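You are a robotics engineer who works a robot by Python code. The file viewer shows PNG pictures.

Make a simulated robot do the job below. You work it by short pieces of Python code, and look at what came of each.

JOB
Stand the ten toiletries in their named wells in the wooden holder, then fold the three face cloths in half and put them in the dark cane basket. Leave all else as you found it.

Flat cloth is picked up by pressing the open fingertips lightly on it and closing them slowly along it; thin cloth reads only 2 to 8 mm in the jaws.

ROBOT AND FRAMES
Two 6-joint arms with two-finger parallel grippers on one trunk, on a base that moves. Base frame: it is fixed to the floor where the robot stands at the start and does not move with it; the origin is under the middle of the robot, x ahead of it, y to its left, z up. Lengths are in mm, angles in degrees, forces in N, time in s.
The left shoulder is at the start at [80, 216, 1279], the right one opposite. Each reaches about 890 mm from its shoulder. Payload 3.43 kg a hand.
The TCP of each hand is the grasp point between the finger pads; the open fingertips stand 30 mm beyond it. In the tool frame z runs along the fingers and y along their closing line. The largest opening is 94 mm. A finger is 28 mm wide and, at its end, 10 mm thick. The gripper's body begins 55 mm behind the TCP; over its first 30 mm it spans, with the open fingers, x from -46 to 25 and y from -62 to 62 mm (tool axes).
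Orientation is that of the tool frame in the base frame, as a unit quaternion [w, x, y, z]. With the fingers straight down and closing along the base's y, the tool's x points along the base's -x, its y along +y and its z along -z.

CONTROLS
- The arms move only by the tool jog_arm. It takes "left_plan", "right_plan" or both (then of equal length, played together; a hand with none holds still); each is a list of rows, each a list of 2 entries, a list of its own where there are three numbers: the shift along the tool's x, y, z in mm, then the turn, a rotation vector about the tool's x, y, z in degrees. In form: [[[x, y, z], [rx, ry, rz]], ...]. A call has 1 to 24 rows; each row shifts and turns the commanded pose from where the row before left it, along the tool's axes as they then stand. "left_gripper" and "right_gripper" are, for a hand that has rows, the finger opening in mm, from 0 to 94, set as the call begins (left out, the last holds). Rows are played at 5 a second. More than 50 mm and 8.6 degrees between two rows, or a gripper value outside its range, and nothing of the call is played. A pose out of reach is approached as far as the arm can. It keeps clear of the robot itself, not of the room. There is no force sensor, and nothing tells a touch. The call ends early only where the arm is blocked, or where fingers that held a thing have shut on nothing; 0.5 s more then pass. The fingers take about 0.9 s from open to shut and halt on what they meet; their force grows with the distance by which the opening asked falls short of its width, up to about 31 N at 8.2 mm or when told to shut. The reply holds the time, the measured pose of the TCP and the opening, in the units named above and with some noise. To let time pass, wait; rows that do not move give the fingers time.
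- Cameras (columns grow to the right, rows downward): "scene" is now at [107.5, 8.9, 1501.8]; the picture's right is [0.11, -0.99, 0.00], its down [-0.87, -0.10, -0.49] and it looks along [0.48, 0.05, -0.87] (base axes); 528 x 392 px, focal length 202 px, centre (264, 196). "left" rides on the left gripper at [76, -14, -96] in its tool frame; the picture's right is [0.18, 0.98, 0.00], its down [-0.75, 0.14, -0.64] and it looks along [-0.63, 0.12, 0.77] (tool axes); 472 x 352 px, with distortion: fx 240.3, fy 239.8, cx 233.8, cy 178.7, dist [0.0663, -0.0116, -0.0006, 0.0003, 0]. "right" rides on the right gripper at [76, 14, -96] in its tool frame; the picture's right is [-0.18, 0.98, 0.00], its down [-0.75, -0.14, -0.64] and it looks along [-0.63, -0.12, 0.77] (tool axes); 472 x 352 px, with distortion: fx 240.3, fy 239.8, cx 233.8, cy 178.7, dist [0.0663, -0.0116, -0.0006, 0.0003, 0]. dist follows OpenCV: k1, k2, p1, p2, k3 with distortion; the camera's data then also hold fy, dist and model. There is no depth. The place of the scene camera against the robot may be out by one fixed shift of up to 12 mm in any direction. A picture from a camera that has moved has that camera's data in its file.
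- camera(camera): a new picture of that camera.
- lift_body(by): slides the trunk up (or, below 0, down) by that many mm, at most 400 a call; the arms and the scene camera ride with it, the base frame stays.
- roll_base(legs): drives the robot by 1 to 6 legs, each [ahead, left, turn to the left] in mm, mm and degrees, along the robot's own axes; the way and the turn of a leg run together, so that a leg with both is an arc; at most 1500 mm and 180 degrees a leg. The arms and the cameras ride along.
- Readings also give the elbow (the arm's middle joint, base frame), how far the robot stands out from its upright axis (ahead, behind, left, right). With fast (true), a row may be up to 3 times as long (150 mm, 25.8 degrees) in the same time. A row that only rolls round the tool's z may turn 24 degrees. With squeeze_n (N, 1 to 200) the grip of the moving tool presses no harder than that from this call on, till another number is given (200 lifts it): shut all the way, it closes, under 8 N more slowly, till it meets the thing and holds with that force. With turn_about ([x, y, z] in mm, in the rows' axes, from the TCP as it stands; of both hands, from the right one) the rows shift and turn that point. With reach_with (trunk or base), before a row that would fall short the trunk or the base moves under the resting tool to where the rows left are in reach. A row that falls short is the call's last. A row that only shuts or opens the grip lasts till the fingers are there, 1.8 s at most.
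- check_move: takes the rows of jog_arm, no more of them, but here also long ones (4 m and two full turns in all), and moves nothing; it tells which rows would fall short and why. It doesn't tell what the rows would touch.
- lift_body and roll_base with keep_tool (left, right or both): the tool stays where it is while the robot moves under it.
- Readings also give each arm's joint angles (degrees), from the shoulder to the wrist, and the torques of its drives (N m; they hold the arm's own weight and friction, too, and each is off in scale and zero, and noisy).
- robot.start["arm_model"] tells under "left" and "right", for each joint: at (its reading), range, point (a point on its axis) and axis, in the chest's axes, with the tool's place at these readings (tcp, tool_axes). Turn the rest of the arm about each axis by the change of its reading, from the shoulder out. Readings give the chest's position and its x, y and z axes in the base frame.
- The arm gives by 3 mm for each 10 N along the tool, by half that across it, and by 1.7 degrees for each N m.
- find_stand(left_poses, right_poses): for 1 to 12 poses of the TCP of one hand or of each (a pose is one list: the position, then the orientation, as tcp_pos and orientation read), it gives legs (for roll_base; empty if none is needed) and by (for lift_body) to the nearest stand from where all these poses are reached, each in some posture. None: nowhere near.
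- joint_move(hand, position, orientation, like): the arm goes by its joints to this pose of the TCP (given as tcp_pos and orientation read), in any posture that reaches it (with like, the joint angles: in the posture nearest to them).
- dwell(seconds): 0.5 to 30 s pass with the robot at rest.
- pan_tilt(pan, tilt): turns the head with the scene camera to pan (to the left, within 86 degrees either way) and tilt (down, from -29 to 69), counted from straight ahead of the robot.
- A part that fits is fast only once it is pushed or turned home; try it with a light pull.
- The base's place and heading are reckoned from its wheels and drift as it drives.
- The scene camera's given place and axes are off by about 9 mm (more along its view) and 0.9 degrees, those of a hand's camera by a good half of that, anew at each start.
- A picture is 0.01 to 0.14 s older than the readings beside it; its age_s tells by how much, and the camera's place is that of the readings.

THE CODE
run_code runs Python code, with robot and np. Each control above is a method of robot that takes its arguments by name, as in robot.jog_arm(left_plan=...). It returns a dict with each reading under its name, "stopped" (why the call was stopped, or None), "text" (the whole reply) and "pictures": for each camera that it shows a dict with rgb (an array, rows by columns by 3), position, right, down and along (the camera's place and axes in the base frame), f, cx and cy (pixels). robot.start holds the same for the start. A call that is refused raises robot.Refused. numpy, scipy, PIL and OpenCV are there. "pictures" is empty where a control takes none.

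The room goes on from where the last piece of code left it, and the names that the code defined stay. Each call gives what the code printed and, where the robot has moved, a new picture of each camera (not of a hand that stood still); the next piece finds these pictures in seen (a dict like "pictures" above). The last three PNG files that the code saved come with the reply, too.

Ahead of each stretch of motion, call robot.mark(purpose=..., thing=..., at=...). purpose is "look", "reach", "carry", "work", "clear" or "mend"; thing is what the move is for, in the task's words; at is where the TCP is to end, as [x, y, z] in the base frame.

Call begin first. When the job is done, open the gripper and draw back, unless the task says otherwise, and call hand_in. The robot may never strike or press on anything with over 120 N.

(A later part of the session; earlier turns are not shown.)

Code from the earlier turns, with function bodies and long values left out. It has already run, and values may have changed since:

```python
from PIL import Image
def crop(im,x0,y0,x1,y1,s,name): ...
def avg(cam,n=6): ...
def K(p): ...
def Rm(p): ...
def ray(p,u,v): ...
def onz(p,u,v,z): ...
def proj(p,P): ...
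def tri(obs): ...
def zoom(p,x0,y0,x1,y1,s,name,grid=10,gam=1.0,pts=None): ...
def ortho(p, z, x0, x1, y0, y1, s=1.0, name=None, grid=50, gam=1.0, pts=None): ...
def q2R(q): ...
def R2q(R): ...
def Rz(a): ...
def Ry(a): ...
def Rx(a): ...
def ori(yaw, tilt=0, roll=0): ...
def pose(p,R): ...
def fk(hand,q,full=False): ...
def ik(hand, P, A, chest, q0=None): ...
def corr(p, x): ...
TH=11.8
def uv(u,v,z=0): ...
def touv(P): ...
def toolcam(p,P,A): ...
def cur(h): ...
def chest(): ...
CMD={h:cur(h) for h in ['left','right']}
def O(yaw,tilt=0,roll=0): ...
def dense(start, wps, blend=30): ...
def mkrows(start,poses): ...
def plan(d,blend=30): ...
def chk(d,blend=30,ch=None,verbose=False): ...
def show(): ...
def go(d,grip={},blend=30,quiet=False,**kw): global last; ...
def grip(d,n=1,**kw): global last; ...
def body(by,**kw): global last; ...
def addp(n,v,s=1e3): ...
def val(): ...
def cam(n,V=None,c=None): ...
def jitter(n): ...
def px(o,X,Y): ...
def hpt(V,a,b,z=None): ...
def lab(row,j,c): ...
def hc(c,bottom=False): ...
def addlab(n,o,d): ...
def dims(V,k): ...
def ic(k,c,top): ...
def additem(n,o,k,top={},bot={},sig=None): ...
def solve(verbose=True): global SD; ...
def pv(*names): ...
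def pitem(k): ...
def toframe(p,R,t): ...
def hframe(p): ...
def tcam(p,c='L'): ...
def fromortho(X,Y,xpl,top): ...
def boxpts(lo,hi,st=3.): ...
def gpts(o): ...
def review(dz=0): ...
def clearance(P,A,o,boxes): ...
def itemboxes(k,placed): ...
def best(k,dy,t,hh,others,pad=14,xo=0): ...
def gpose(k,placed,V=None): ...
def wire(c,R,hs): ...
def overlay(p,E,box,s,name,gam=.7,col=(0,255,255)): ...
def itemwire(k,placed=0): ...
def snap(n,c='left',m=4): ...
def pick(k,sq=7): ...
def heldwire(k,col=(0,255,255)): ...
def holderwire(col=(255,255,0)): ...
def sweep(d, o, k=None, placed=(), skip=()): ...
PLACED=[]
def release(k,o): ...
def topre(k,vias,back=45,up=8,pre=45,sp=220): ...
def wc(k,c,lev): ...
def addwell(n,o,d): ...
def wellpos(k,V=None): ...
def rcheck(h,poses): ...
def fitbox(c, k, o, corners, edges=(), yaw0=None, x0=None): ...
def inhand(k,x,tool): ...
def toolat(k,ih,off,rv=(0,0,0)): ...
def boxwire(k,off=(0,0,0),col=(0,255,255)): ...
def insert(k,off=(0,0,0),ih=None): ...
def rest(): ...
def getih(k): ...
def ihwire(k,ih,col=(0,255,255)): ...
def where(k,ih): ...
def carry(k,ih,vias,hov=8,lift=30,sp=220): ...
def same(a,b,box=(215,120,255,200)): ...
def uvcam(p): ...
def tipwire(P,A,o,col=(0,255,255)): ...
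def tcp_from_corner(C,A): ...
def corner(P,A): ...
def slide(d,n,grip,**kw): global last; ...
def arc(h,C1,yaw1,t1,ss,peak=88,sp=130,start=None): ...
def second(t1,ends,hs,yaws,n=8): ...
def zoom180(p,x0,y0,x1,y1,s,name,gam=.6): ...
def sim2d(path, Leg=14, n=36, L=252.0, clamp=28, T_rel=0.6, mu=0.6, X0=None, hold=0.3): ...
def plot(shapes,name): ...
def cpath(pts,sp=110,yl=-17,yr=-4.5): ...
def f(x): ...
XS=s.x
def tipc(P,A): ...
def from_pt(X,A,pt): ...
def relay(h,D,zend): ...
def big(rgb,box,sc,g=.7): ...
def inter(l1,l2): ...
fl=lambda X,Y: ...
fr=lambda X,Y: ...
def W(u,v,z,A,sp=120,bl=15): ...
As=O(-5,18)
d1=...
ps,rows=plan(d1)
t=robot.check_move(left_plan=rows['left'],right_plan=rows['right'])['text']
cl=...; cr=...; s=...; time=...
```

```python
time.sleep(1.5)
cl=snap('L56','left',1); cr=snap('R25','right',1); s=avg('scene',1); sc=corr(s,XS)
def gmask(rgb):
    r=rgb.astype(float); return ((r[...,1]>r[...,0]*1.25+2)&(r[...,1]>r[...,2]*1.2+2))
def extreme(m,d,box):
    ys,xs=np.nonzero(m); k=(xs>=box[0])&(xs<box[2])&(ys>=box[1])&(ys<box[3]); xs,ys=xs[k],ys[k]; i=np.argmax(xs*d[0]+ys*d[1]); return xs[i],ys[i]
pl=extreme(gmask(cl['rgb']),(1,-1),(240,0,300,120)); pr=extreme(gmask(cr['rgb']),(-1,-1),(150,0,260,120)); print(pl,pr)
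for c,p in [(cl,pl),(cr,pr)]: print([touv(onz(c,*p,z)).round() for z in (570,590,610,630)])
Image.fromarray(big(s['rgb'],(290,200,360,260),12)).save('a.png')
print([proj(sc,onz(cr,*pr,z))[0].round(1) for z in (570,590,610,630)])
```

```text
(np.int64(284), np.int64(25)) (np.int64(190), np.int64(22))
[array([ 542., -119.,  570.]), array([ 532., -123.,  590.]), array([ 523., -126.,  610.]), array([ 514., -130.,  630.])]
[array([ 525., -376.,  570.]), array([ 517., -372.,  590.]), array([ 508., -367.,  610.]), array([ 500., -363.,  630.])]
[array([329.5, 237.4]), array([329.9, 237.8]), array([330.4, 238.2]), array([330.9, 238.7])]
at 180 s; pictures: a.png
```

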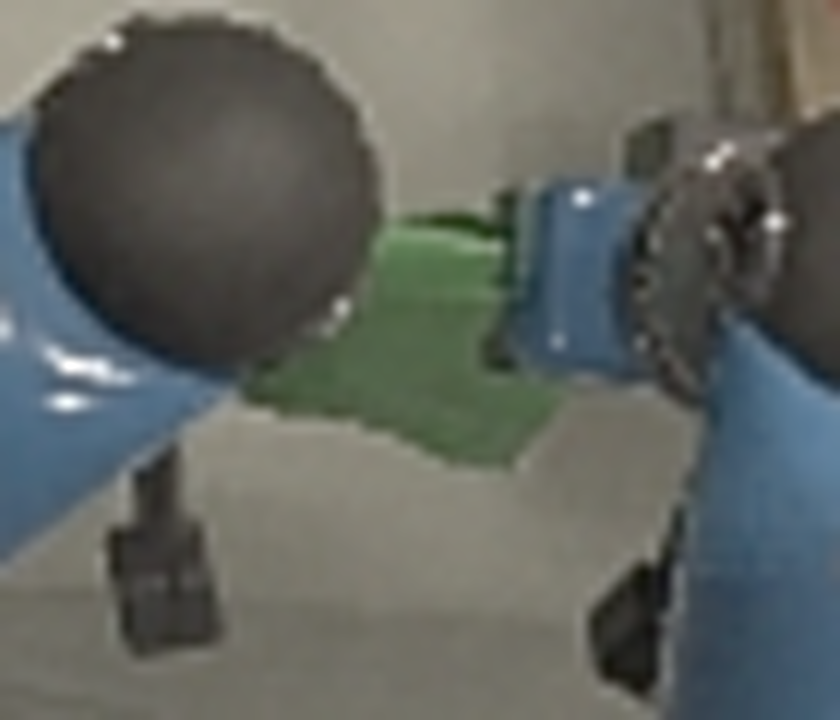

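```python
path=[(520,768,18),(570,718,20),(630,678,24),(668,658,27),(640,640,22),(598,606,15)]
d={'left':[W(u+3,-177,z,O(-5,t),125,14) for u,z,t in path],'right':[W(u-4,-328,z,O(-5,t),125,14) for u,z,t in path]}
chk(d); sweep(d,5,None,PLACED)
ps,rows=plan(d); t=robot.check_move(left_plan=rows['left'],right_plan=rows['right'])['text']; print(t)
if 'every row' in t:
    robot.mark(purpose='work',thing='green face cloth',at=list(map(float,d['left'][-1][0])))
    go(d)
    cl=snap('L57','left',3); cr=snap('R26','right',3); s=avg('scene',4)
    Image.fromarray(big(s['rgb'],(260,160,390,260),8)).save('a.png')
    a=ortho(uvcam(cl),565,480,760,-420,-60,2.,'b.png',50,.7); b=ortho(uvcam(cr),565,480,760,-420,-60,2.,'c.png',50,.7)
```

```text
left 13 rows maxerr 0.0 min [ -51.3    7.3    0.    48.4  -17.4 -100.3   41.2] max [-38.8  23.    0.  105.5 -10.5 -57.8  44.1] end [-40.6  23.    0.   48.4 -10.5 -59.8  41.8]
right 13 rows maxerr 0.0 min [  2.8 -15.8   0.   78.1  -0.2 -95.6  -2.2] max [  5.7   3.2   0.  129.4   0.7 -60.1   0.5] end [  3.7   1.3   0.   78.1   0.1 -64.5  -0.5]
hand {'comb': 66.2, 'mouth': 78.8, 'lotion': 128.5} load {}
every row is in reach
left uv [ 593.  -176.2  634.6] err [-0.3  0.1 -0.4] ang 0.1 w 4.2 q [-40.6, 22.8, 0.0, 48.6, -10.5, -59.7, 41.8]
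right uv [ 586.3 -326.2  634.7] err [-0.2  1.1 -0.3] ang 0.3 w 5.9 q [3.4, 1.2, 0.0, 78.3, -0.1, -64.2, -0.2]
chest [ 123.3  -47.4 1288.6   10. ] stopped None
at 183 s; pictures: scene, right, left, a.png, b.png, c.png
```

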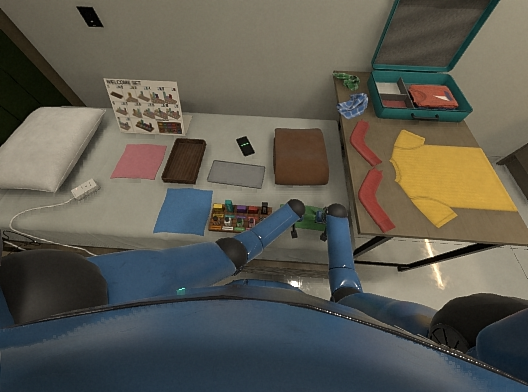

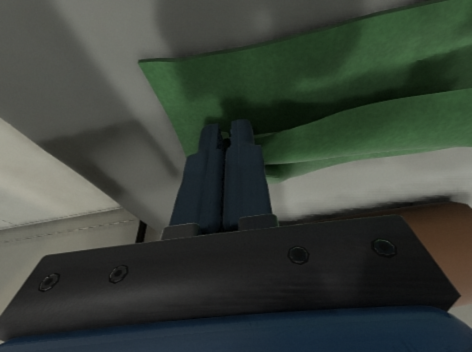

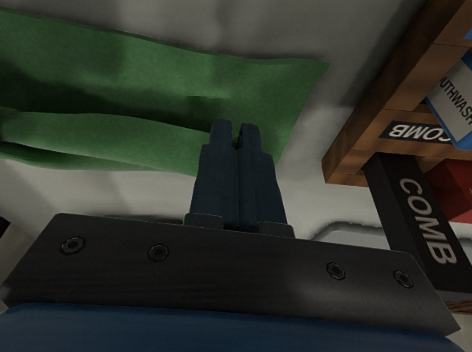

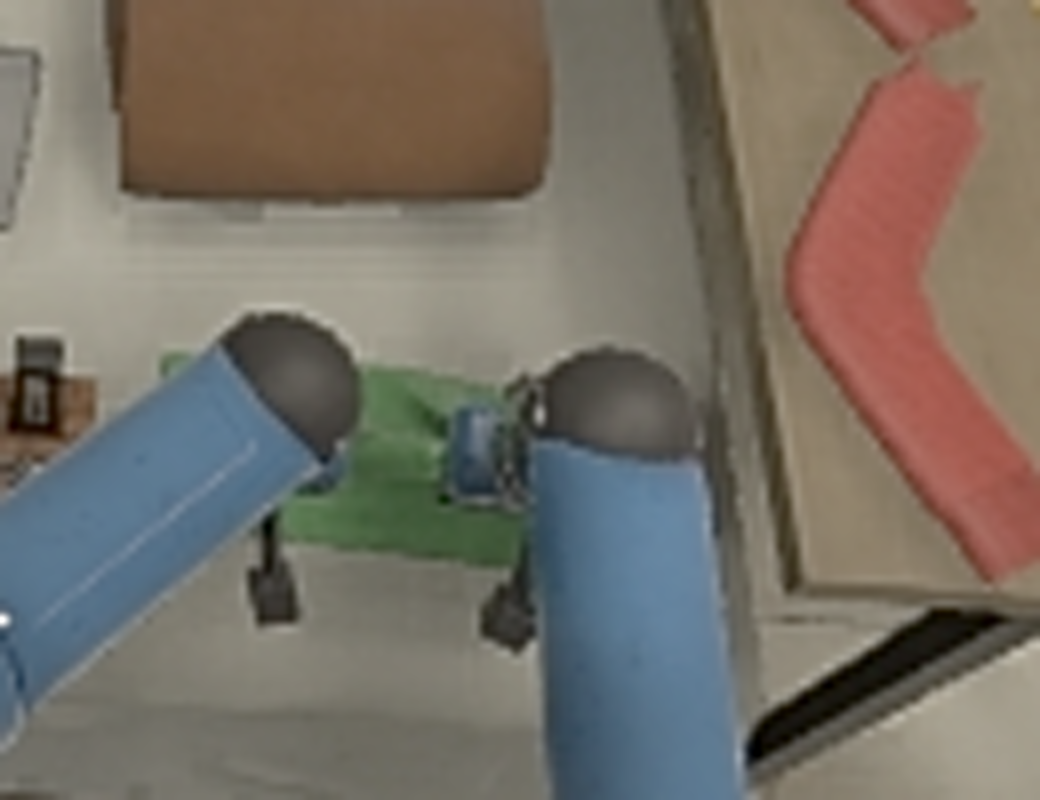

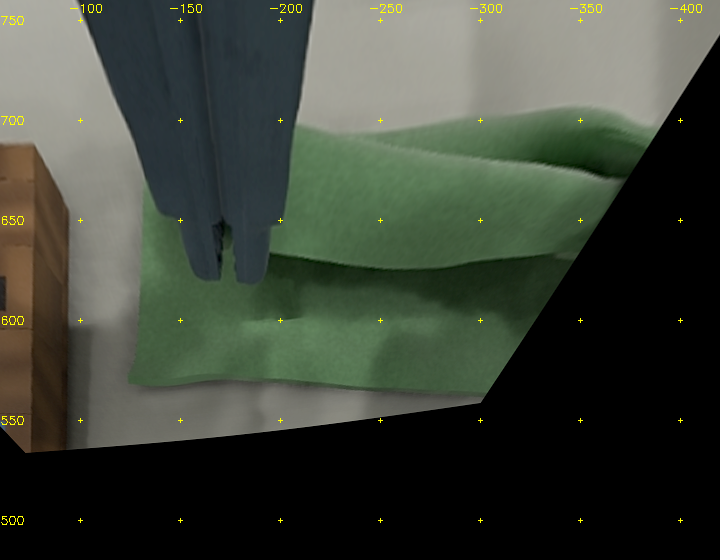

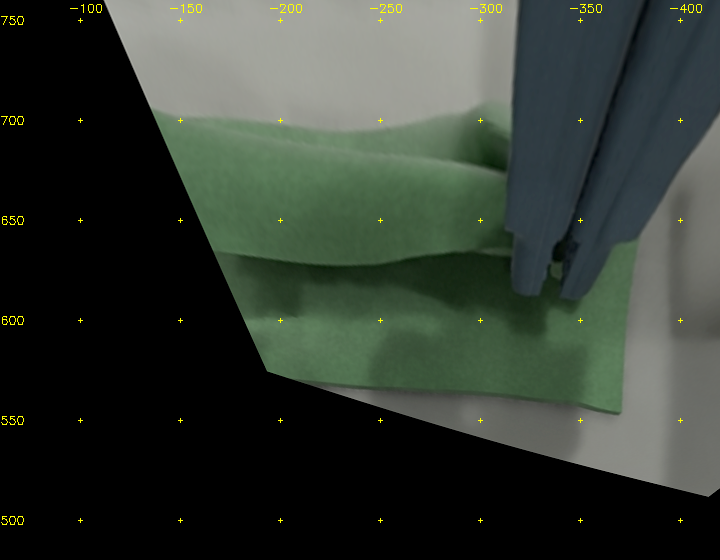

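```python
A0=O(-4,0)
d={'left':[W(572,-175,570,A0,80)],'right':[W(561,-327,569,A0,80)]}
robot.mark(purpose='work',thing='green face cloth',at=list(map(float,d['left'][-1][0])))
body(-70,keep_tool='both')
for h in CMD: CMD[h]=cur(h)
chk(d); go(d)
cl=snap('L58','left',3); cr=snap('R27','right',3); s=avg('scene',4)
Image.fromarray(big(s['rgb'],(260,160,390,260),8)).save('a.png')
a=ortho(uvcam(cl),567,480,760,-420,-60,2.,'b.png',50,.7); b=ortho(uvcam(cr),567,480,760,-420,-60,2.,'c.png',50,.7)
```

```text
left uv [ 594.2 -176.8  635.1] err [ 1.  -0.3  0.1] ang 0.2 w 4.2 q [-40.6, 18.5, 0.0, 68.1, -9.2, -74.6, 38.9]
right uv [ 586.7 -326.7  634.5] err [ 0.3  0.7 -0.5] ang 0.3 w 5.9 q [3.5, -0.8, 0.0, 92.9, -0.1, -76.9, -0.3]
chest [ 123.3  -47.2 1220.8   10. ] stopped None
left 3 rows maxerr 0.0 min [-39.9  20.4   0.   52.4  -6.1 -77.7  36.2] max [-38.5  25.3   0.   63.7   0.  -76.1  38. ] end [-38.5  25.3   0.   52.4   0.  -77.7  36.2]
right 3 rows maxerr 0.0 min [  3.6   0.8   0.   81.8  -0.  -86.1  -1.7] max [  3.9   4.3   0.   89.7   0.  -80.3  -0.7] end [  3.9   4.3   0.   81.8  -0.  -86.1  -1.7]
left uv [ 571.4 -175.4  600.6] err [-0.5 -0.5  0.6] ang 0.4 w 4.2 q [-38.6, 25.0, 0.0, 53.0, -0.2, -77.8, 36.3]
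right uv [ 561.4 -326.6  600.3] err [0.3 0.5 1.3] ang 0.5 w 5.9 q [4.1, 4.3, 0.0, 82.1, 0.4, -86.3, -1.9]
chest [ 123.   -47.1 1220.8   10. ] stopped None
at 186 s; pictures: scene, right, left, a.png, b.png, c.png
```

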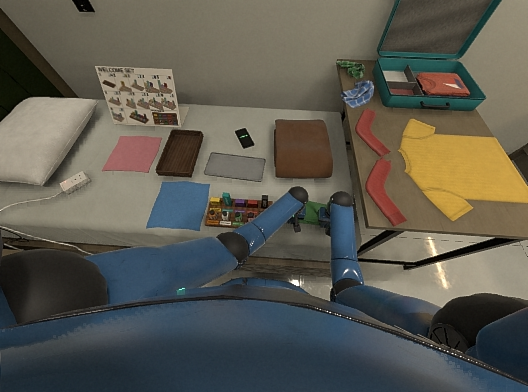

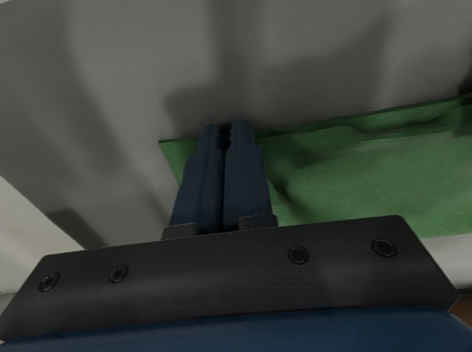

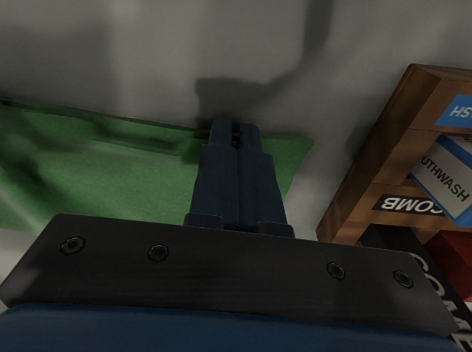

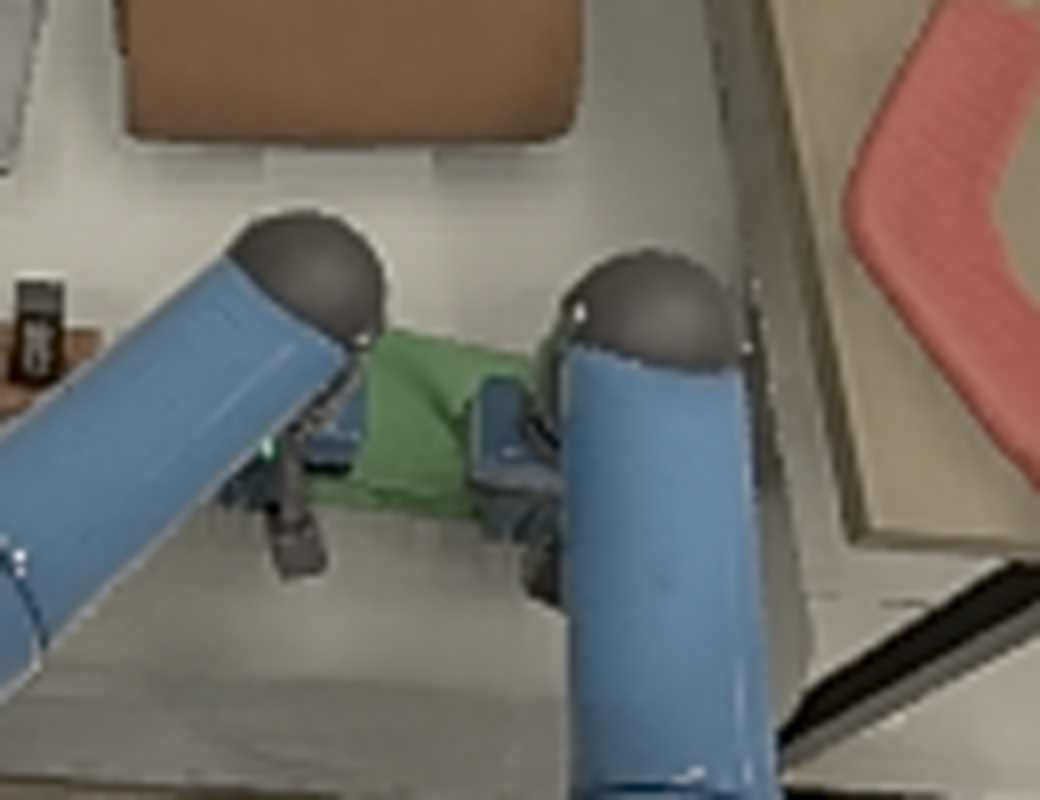

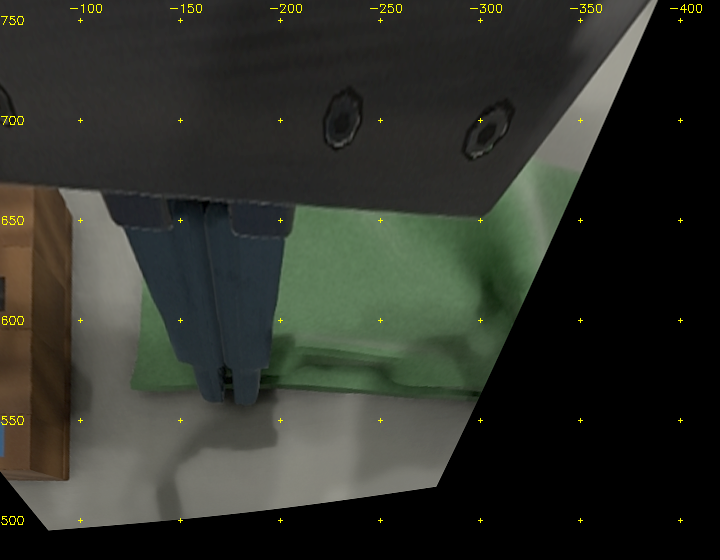

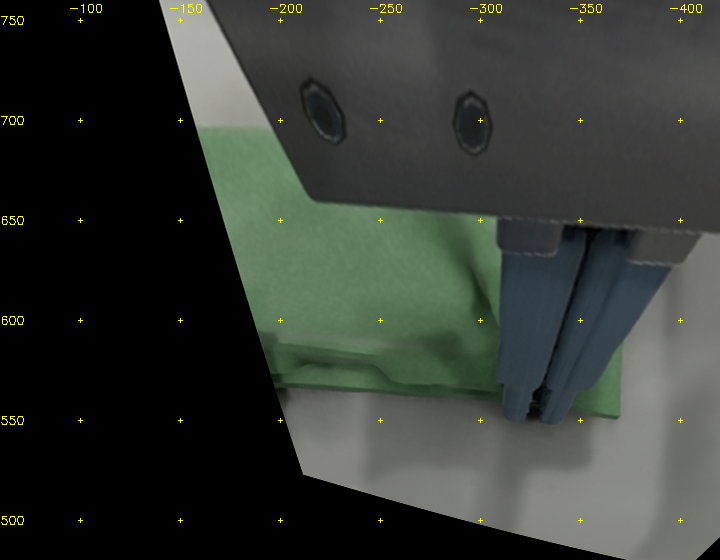

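```python
e=Rz(TH-4)@np.array([0,1,0.])
robot.mark(purpose='clear',thing='green face cloth',at=list(map(float,CMD['left'][0]+17*e)))
slide({'left':17*e+[0,0,-1.5],'right':-17*e+[0,0,-1]},3,42,squeeze_n=20)
cl=snap('L59','left',2); cr=snap('R28','right',2)
Image.fromarray(np.hstack([big(cl['rgb'],(100,60,372,260),2.7,.55)[::-1,::-1],big(cr['rgb'],(100,60,372,260),2.7,.55)[::-1,::-1]])).save('a.png')
d={'left':[W(574,-159,595,O(-4,2),110,15),W(605,-165,650,O(-4,14),110)],'right':[W(561,-343,595,O(-4,2),170,15),W(545,-330,660,O(-2,12),170,25),W(520,-300,740,O(0,25),170)]}
chk(d); go(d)
cl=snap('L60','left',4); cr=snap('R29','right',4); s=avg('scene',4)
a=ortho(uvcam(cl),568,520,760,-420,-60,2.5,'b.png',50,.7); b=ortho(uvcam(cr),568,520,760,-420,-60,2.5,'c.png',50,.7)
```

```text
left uv [ 572.9 -157.7  598.2] err [-0.4  0.3 -0.3] ang 0.2 w 42.6 q [-36.8, 23.1, 0.0, 55.5, -0.1, -78.8, 34.6]
right uv [ 559.9 -344.2  598.9] err [ 0.1 -0.2  0.9] ang 0.4 w 42.0 q [6.6, 4.7, 0.0, 81.4, 0.3, -86.4, -4.6]
chest [ 123.2  -47.2 1220.7   10. ] stopped None
left 6 rows maxerr 0.0 min [-39.   17.4   0.   58.8  -8.4 -84.   34.9] max [-37.   22.2   0.   77.7  -0.4 -80.4  36.9] end [-39.   17.4   0.   77.7  -8.4 -84.   36.9]
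right 6 rows maxerr 0.0 min [  0.8 -16.9   0.   86.7   0.1 -90.6  -4.8] max [  6.4   3.1   0.  129.8   1.3 -87.9  -2.4] end [  0.8 -16.9   0.  129.8   1.1 -87.9  -2.4]
left uv [ 597.1 -164.1  678.5] err [-0.8  0.3 -0.6] ang 0.3 w 42.3 q [-39.1, 17.4, 0.0, 77.8, -8.5, -84.1, 37.0]
right uv [ 507.4 -300.6  768. ] err [ 0.3 -0.6  0.8] ang 0.4 w 42.0 q [0.8, -16.6, 0.0, 129.9, 0.9, -88.6, -2.2]
chest [ 123.3  -47.2 1220.7   10. ] stopped None
at 189 s; pictures: scene, right, left, a.png, b.png, c.png
```

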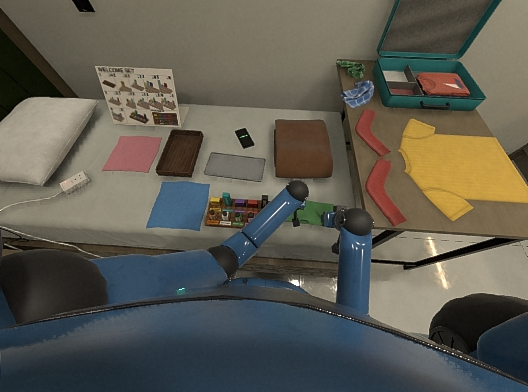

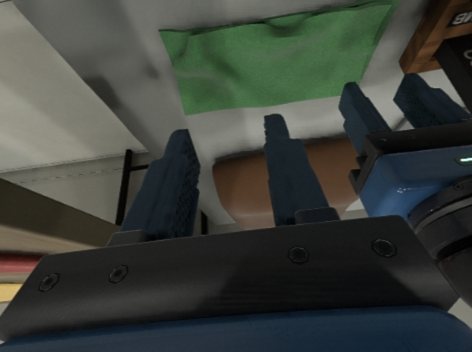

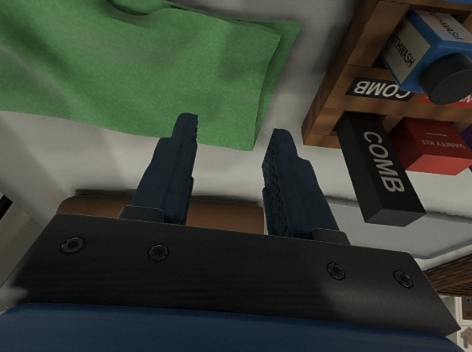

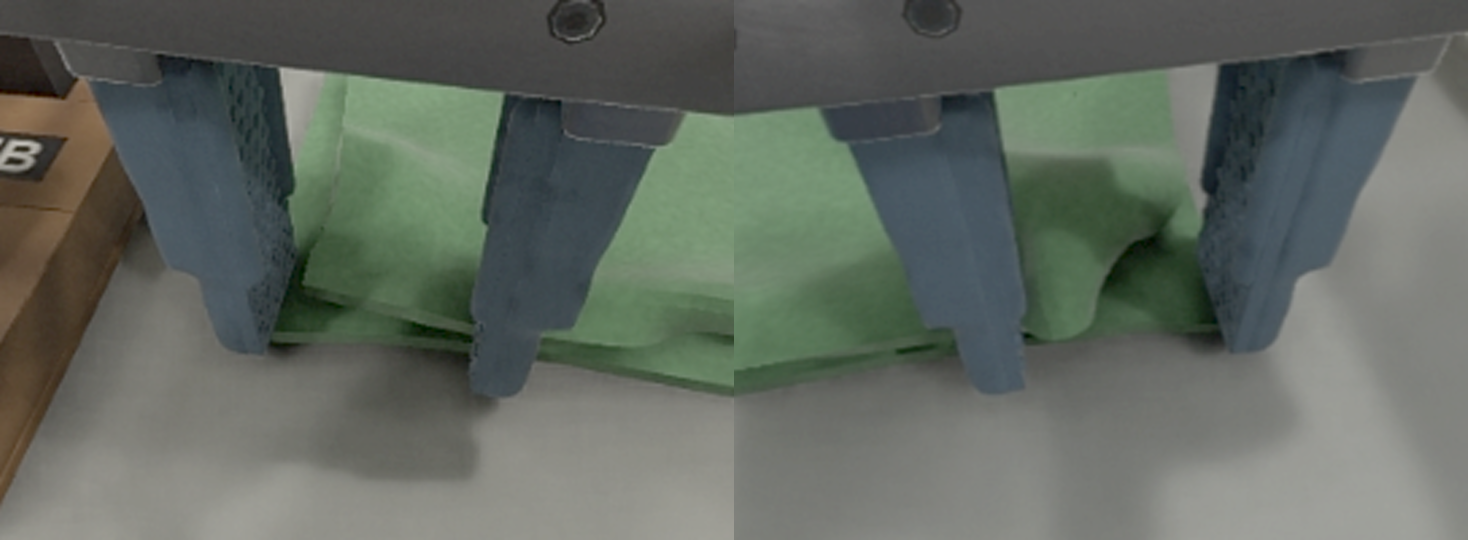

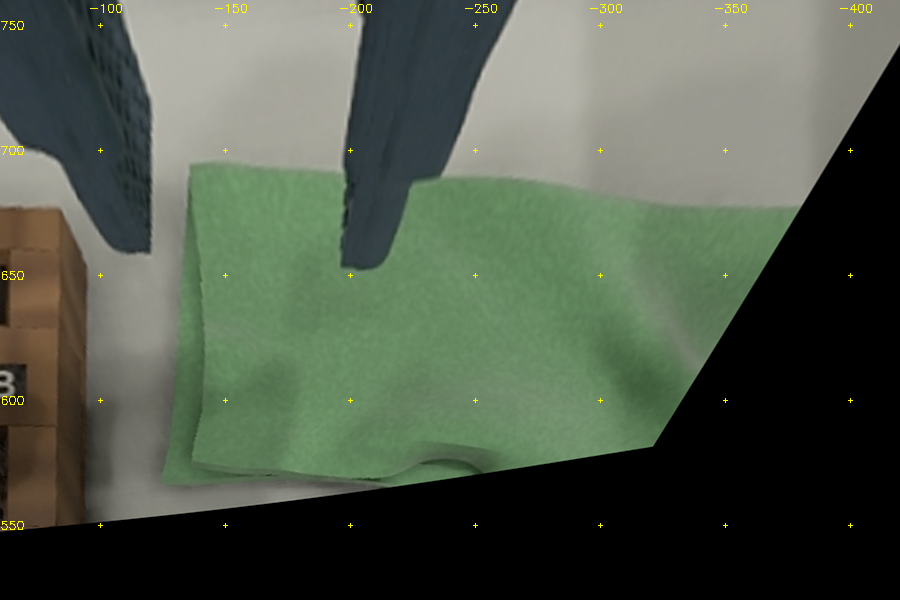

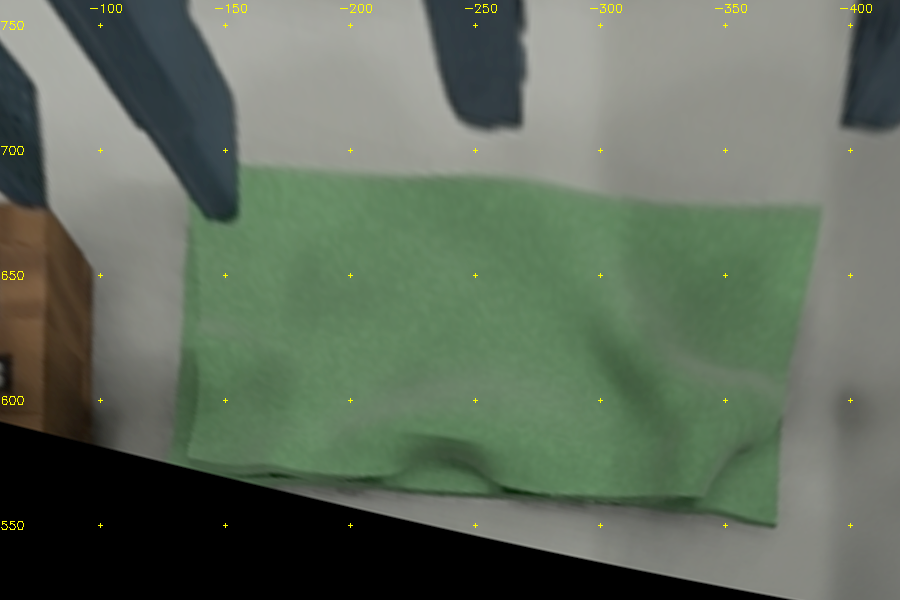

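```python
A0=O(-4,0)
robot.mark(purpose='reach',thing='green face cloth',at=list(map(float,uv(625,-174,594.5))))
body(-55)
d={'left':[W(624,-173,583,A0,90,6),W(625,-174,564.5,A0,50)]}
chk(d); sweep(d,50,None,PLACED); go(d,{'left':50})
cl=snap('L61','left',3)
Image.fromarray(big(cl['rgb'],(100,60,372,260),3.5,.55)[::-1,::-1]).save('a.png')
```

```text
left uv [ 597.5 -164.   623.9] err [-0.4  0.4 -0.2] ang 0.3 w 42.3 q [-39.0, 17.4, 0.0, 78.1, -8.4, -84.5, 36.9]
right uv [ 507.9 -300.7  713.5] err [ 0.8 -0.6  1.3] ang 0.3 w 42.0 q [0.8, -16.4, 0.0, 130.2, 1.0, -89.1, -2.2]
chest [ 123.2  -47.2 1163.8   10. ] stopped None
left 5 rows maxerr 0.0 min [-37.7  20.5   0.   51.7  -5.9 -87.2  32.4] max [-34.7  31.5   0.   73.5   0.  -83.1  35.5] end [-34.7  31.5   0.   51.7   0.  -83.1  32.4]
hand {'comb': 51.2, 'mouth': 56.3, 'vanity': 107.0} load {}
left uv [ 624.5 -173.2  596.9] err [-0.7  0.7  2.4] ang 0.3 w 50.1 q [-34.6, 31.4, 0.0, 52.2, -0.1, -83.8, 32.4]
right uv [ 507.3 -300.6  713.4] err [ 0.1 -0.6  1.2] ang 0.3 w 42.0 q [0.8, -16.5, 0.0, 130.1, 1.0, -89.0, -2.2]
chest [ 122.3  -47.2 1164.    10. ] stopped None
at 191 s; pictures: scene, right, left, a.png
```

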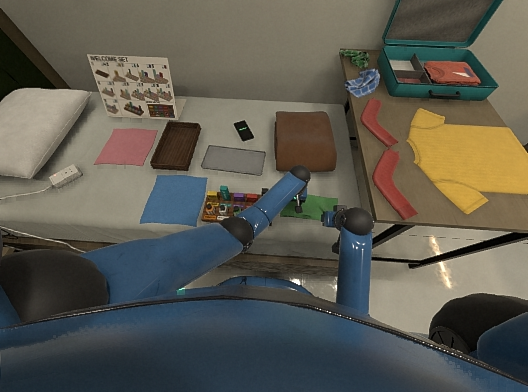

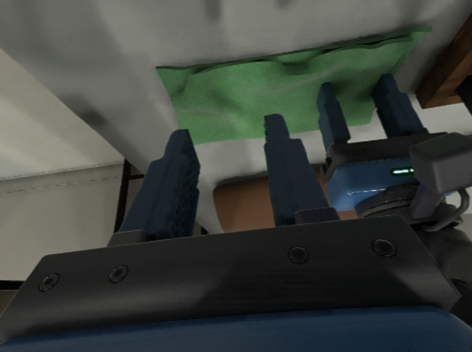

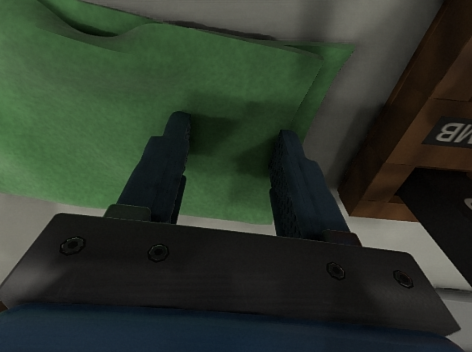

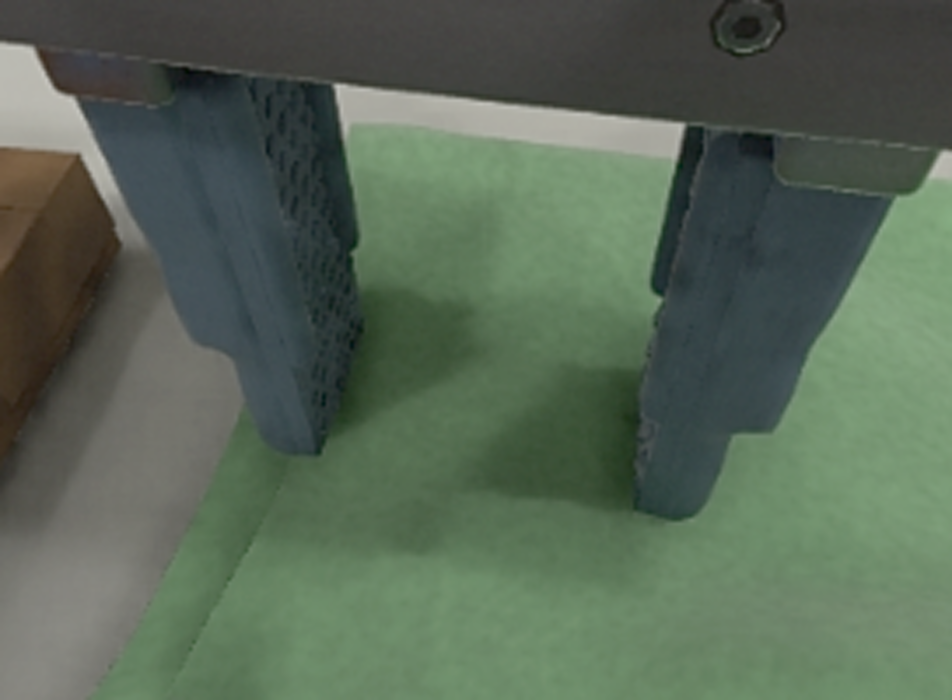

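```python
e=Rz(TH-4)@np.array([0,1,0.])
robot.mark(purpose='reach',thing='green face cloth',at=list(map(float,CMD['left'][0]-18*e)))
slide({'left':-18*e},6,0,squeeze_n=22)
cl=snap('L62','left',3); cr=snap('R30','right',3)
Image.fromarray(big(cl['rgb'],(80,0,392,240),3.5,.55)[::-1,::-1]).save('a.png')
Image.fromarray(big(cr['rgb'],(140,0,472,170),3.5,.55)[::-1,::-1]).save('b.png')
```

```text
left uv [ 624.  -192.   596.9] err [0.3 0.  2.4] ang 0.3 w 13.7 q [-36.3, 33.7, 0.0, 48.3, -0.1, -81.8, 34.1]
right uv [ 507.4 -300.8  713.2] err [ 0.3 -0.8  1. ] ang 0.3 w 42.0 q [0.8, -16.5, 0.0, 130.1, 1.0, -89.1, -2.2]
chest [ 122.6  -47.4 1163.9   10. ] stopped None
at 193 s; pictures: scene, left, a.png, b.png
```

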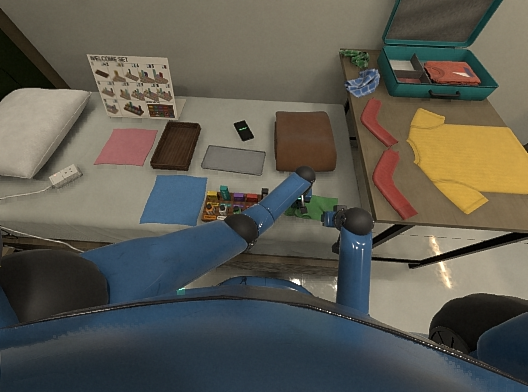

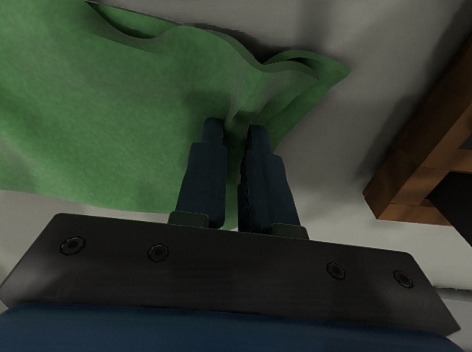

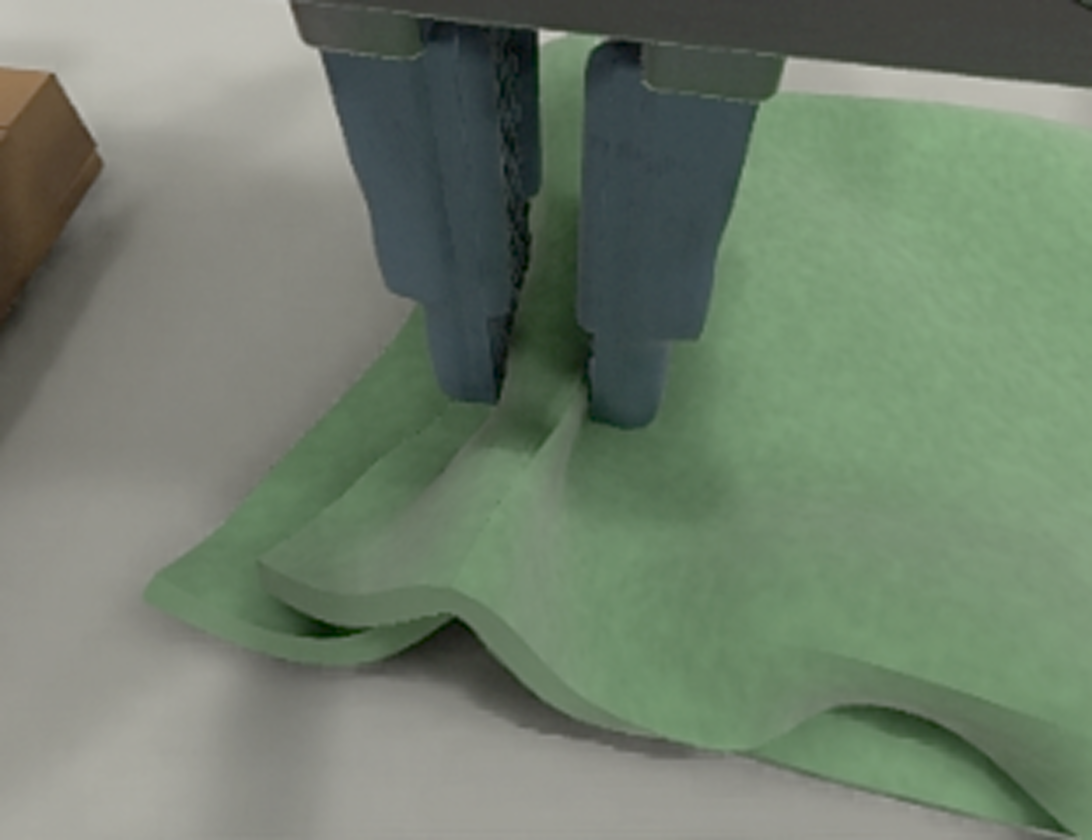

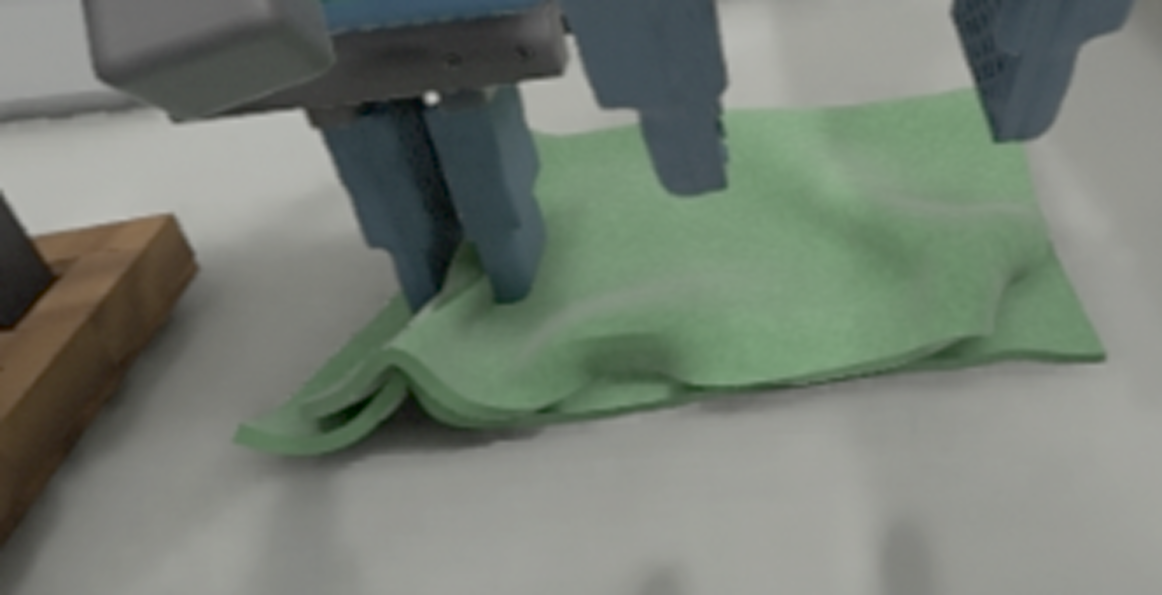

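```python
d={'left':[W(623,-205,620,O(-4,0,-8),170,20),W(620,-235,720,O(-4,0,-25),170,30),W(620,-235,815,O(10,0,-38),170,30),W(660,-170,900,O(55,0,-48),170,30),W(700,-90,925,O(90,0,-55),170)],
   'right':[W(520,-310,750,O(0,25),60)]}
chk(d); sweep(d,14,None,PLACED)
ps,rows=plan(d); print(len(rows['left'])); print(robot.check_move(left_plan=rows['left'][:24],right_plan=rows['right'][:24])['text'])
```

```text
left 19 rows maxerr 0.0 min [-35.6  18.7   0.   53.8 -29.3 -97.5  32.4] max [-28.2  32.1   0.  122.9  27.7 -84.5 112.1] end [-34.9  20.1   0.  120.9 -29.3 -91.9 112.1]
right 19 rows maxerr 0.0 min [   0.8  -16.6    0.   130.3    1.1 -102.    -4. ] max [  3.1 -11.8   0.  138.7   2.1 -88.7  -2.4] end [   3.1  -11.8    0.   138.7    2.1 -102.    -4. ]
hand {'comb': 75.5, 'mouth': 86.4, 'vanity': 128.3} load {}
19
every row is in reach
at 193 s; pictures: scene
```

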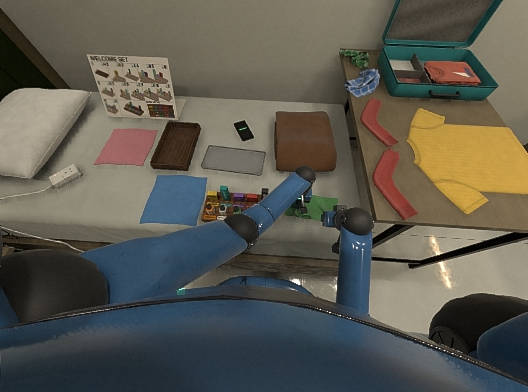

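```python
robot.mark(purpose='carry',thing='green face cloth',at=list(map(float,d['left'][-1][0])))
go(d,{'left':0},squeeze_n=30)
time.sleep(1.0)
cl=snap('L63','left',1); cr=snap('R31','right',1); s=avg('scene',2)
Image.fromarray(big(s['rgb'],(210,100,370,240),6)).save('a.png')
Image.fromarray(big(cl['rgb'],(0,0,472,352),2.2,.6)).save('b.png')
```

```text
left uv [675.3 -90.5 941.9] err [-0.1 -0.5 -0.3] ang 0.5 w 8.1 q [-35.2, 20.2, 0.0, 120.8, -29.9, -92.4, 112.0]
right uv [ 507.  -312.4  778. ] err [ 0.2 -2.4  0.8] ang 0.4 w 42.0 q [3.6, -11.6, 0.0, 138.9, 2.2, -102.8, -4.3]
chest [ 123.4  -47.2 1163.9   10. ] stopped None
at 200 s; pictures: scene, right, left, a.png, b.png
```

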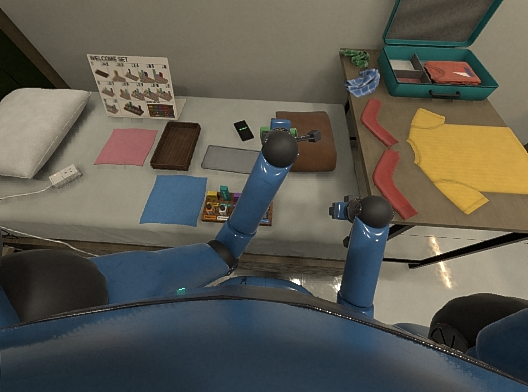

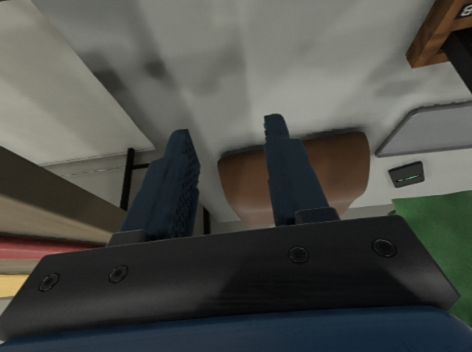

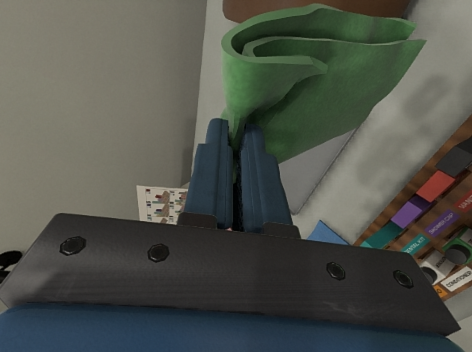

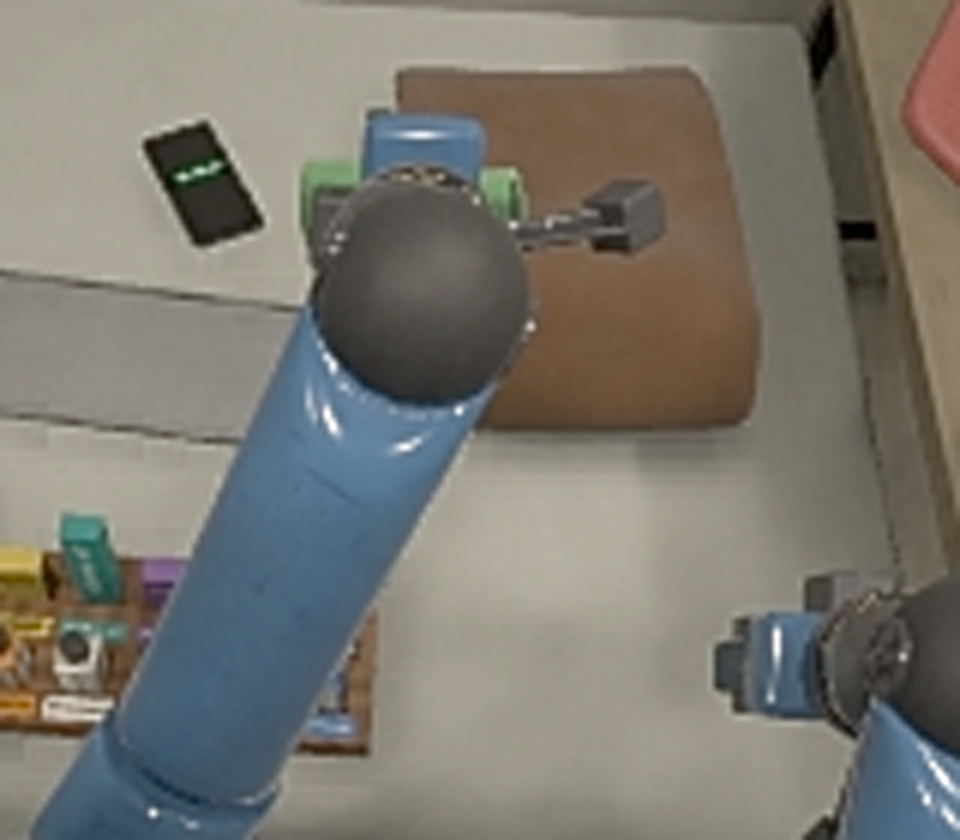

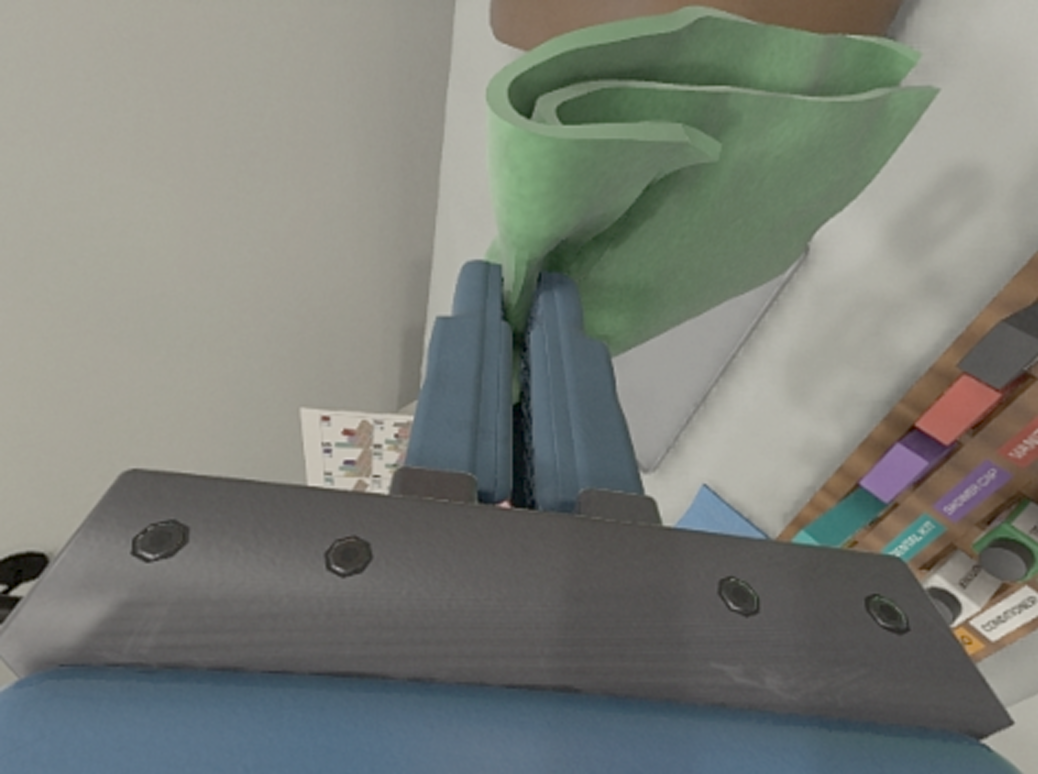

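```python
robot.mark(purpose='carry',thing='green face cloth',at=list(map(float,uv(675,262,942))))
last=robot.roll_base(legs=[[-6,352,1.8]])
print(last['text'])
for h in CMD: CMD[h]=cur(h)
show(); print(touv(np.r_[last['robot x, y, heading'][:2],0]))
s=avg('scene',6); sc=corr(s,XS); cl=snap('L64','left',2); cr=snap('R32','right',4)
a=ortho(uvcam(sc),565,420,1180,-200,900,1.1,'a.png',100,.7)
b=ortho(uvcam(cr),585,450,900,-250,350,1.6,'b.png',50,.7)
```

```text
time: 202.6
left_tcp_pos: [606.4, 403.6, 941.6]
left_orientation: [-0.367, 0.698, -0.547, 0.283]
left_gripper_width: 8.1
left_joint angles: [-35.3, 19.9, 0.0, 121.0, -29.9, -91.7, 112.2]
left_joint torques: [0.06, 12.95, -0.15, 5.65, -0.58, 0.95, 0.16]
left_elbow: [232.0, 454.0, 836.0]
right_tcp_pos: [496.5, 148.8, 778.0]
right_orientation: [0.211, -0.116, 0.97, 0.026]
right_gripper_width: 42.0
right_joint angles: [3.6, -11.5, 0.0, 138.9, 2.2, -102.9, -4.2]
right_joint torques: [0.43, 5.75, -0.05, 6.43, 0.17, 0.53, -0.02]
right_elbow: [141.0, 89.0, 802.0]
trunk travel left (down, up): [-495.0, 345.0]
robot x, y, heading: [57.0, 291.0, 12.1]
stands out: [600.0, 410.0, 350.0, 340.0]
chest position: [54.3, 287.0, 1163.8]
chest axes: [[0.9779, 0.2093, -0.0001], [-0.2093, 0.9779, 0.0016], [0.0005, -0.0016, 1.0]]
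head pan, tilt: [6.5, 60.9]
left uv [676.1 271.1 941.6] err [0. 0. 0.] ang 0.0 w 8.1 q [-35.3, 19.9, 0.0, 121.0, -29.9, -91.7, 112.2]
right uv [516.4  44.1 778. ] err [0. 0. 0.] ang 0.0 w 42.0 q [3.6, -11.5, 0.0, 138.9, 2.2, -102.9, -4.2]
chest [  54.3  287.  1163.8   12.1] stopped None
[115.3 273.2   0. ]
at 207 s; pictures: scene, right, left, a.png, b.png
```

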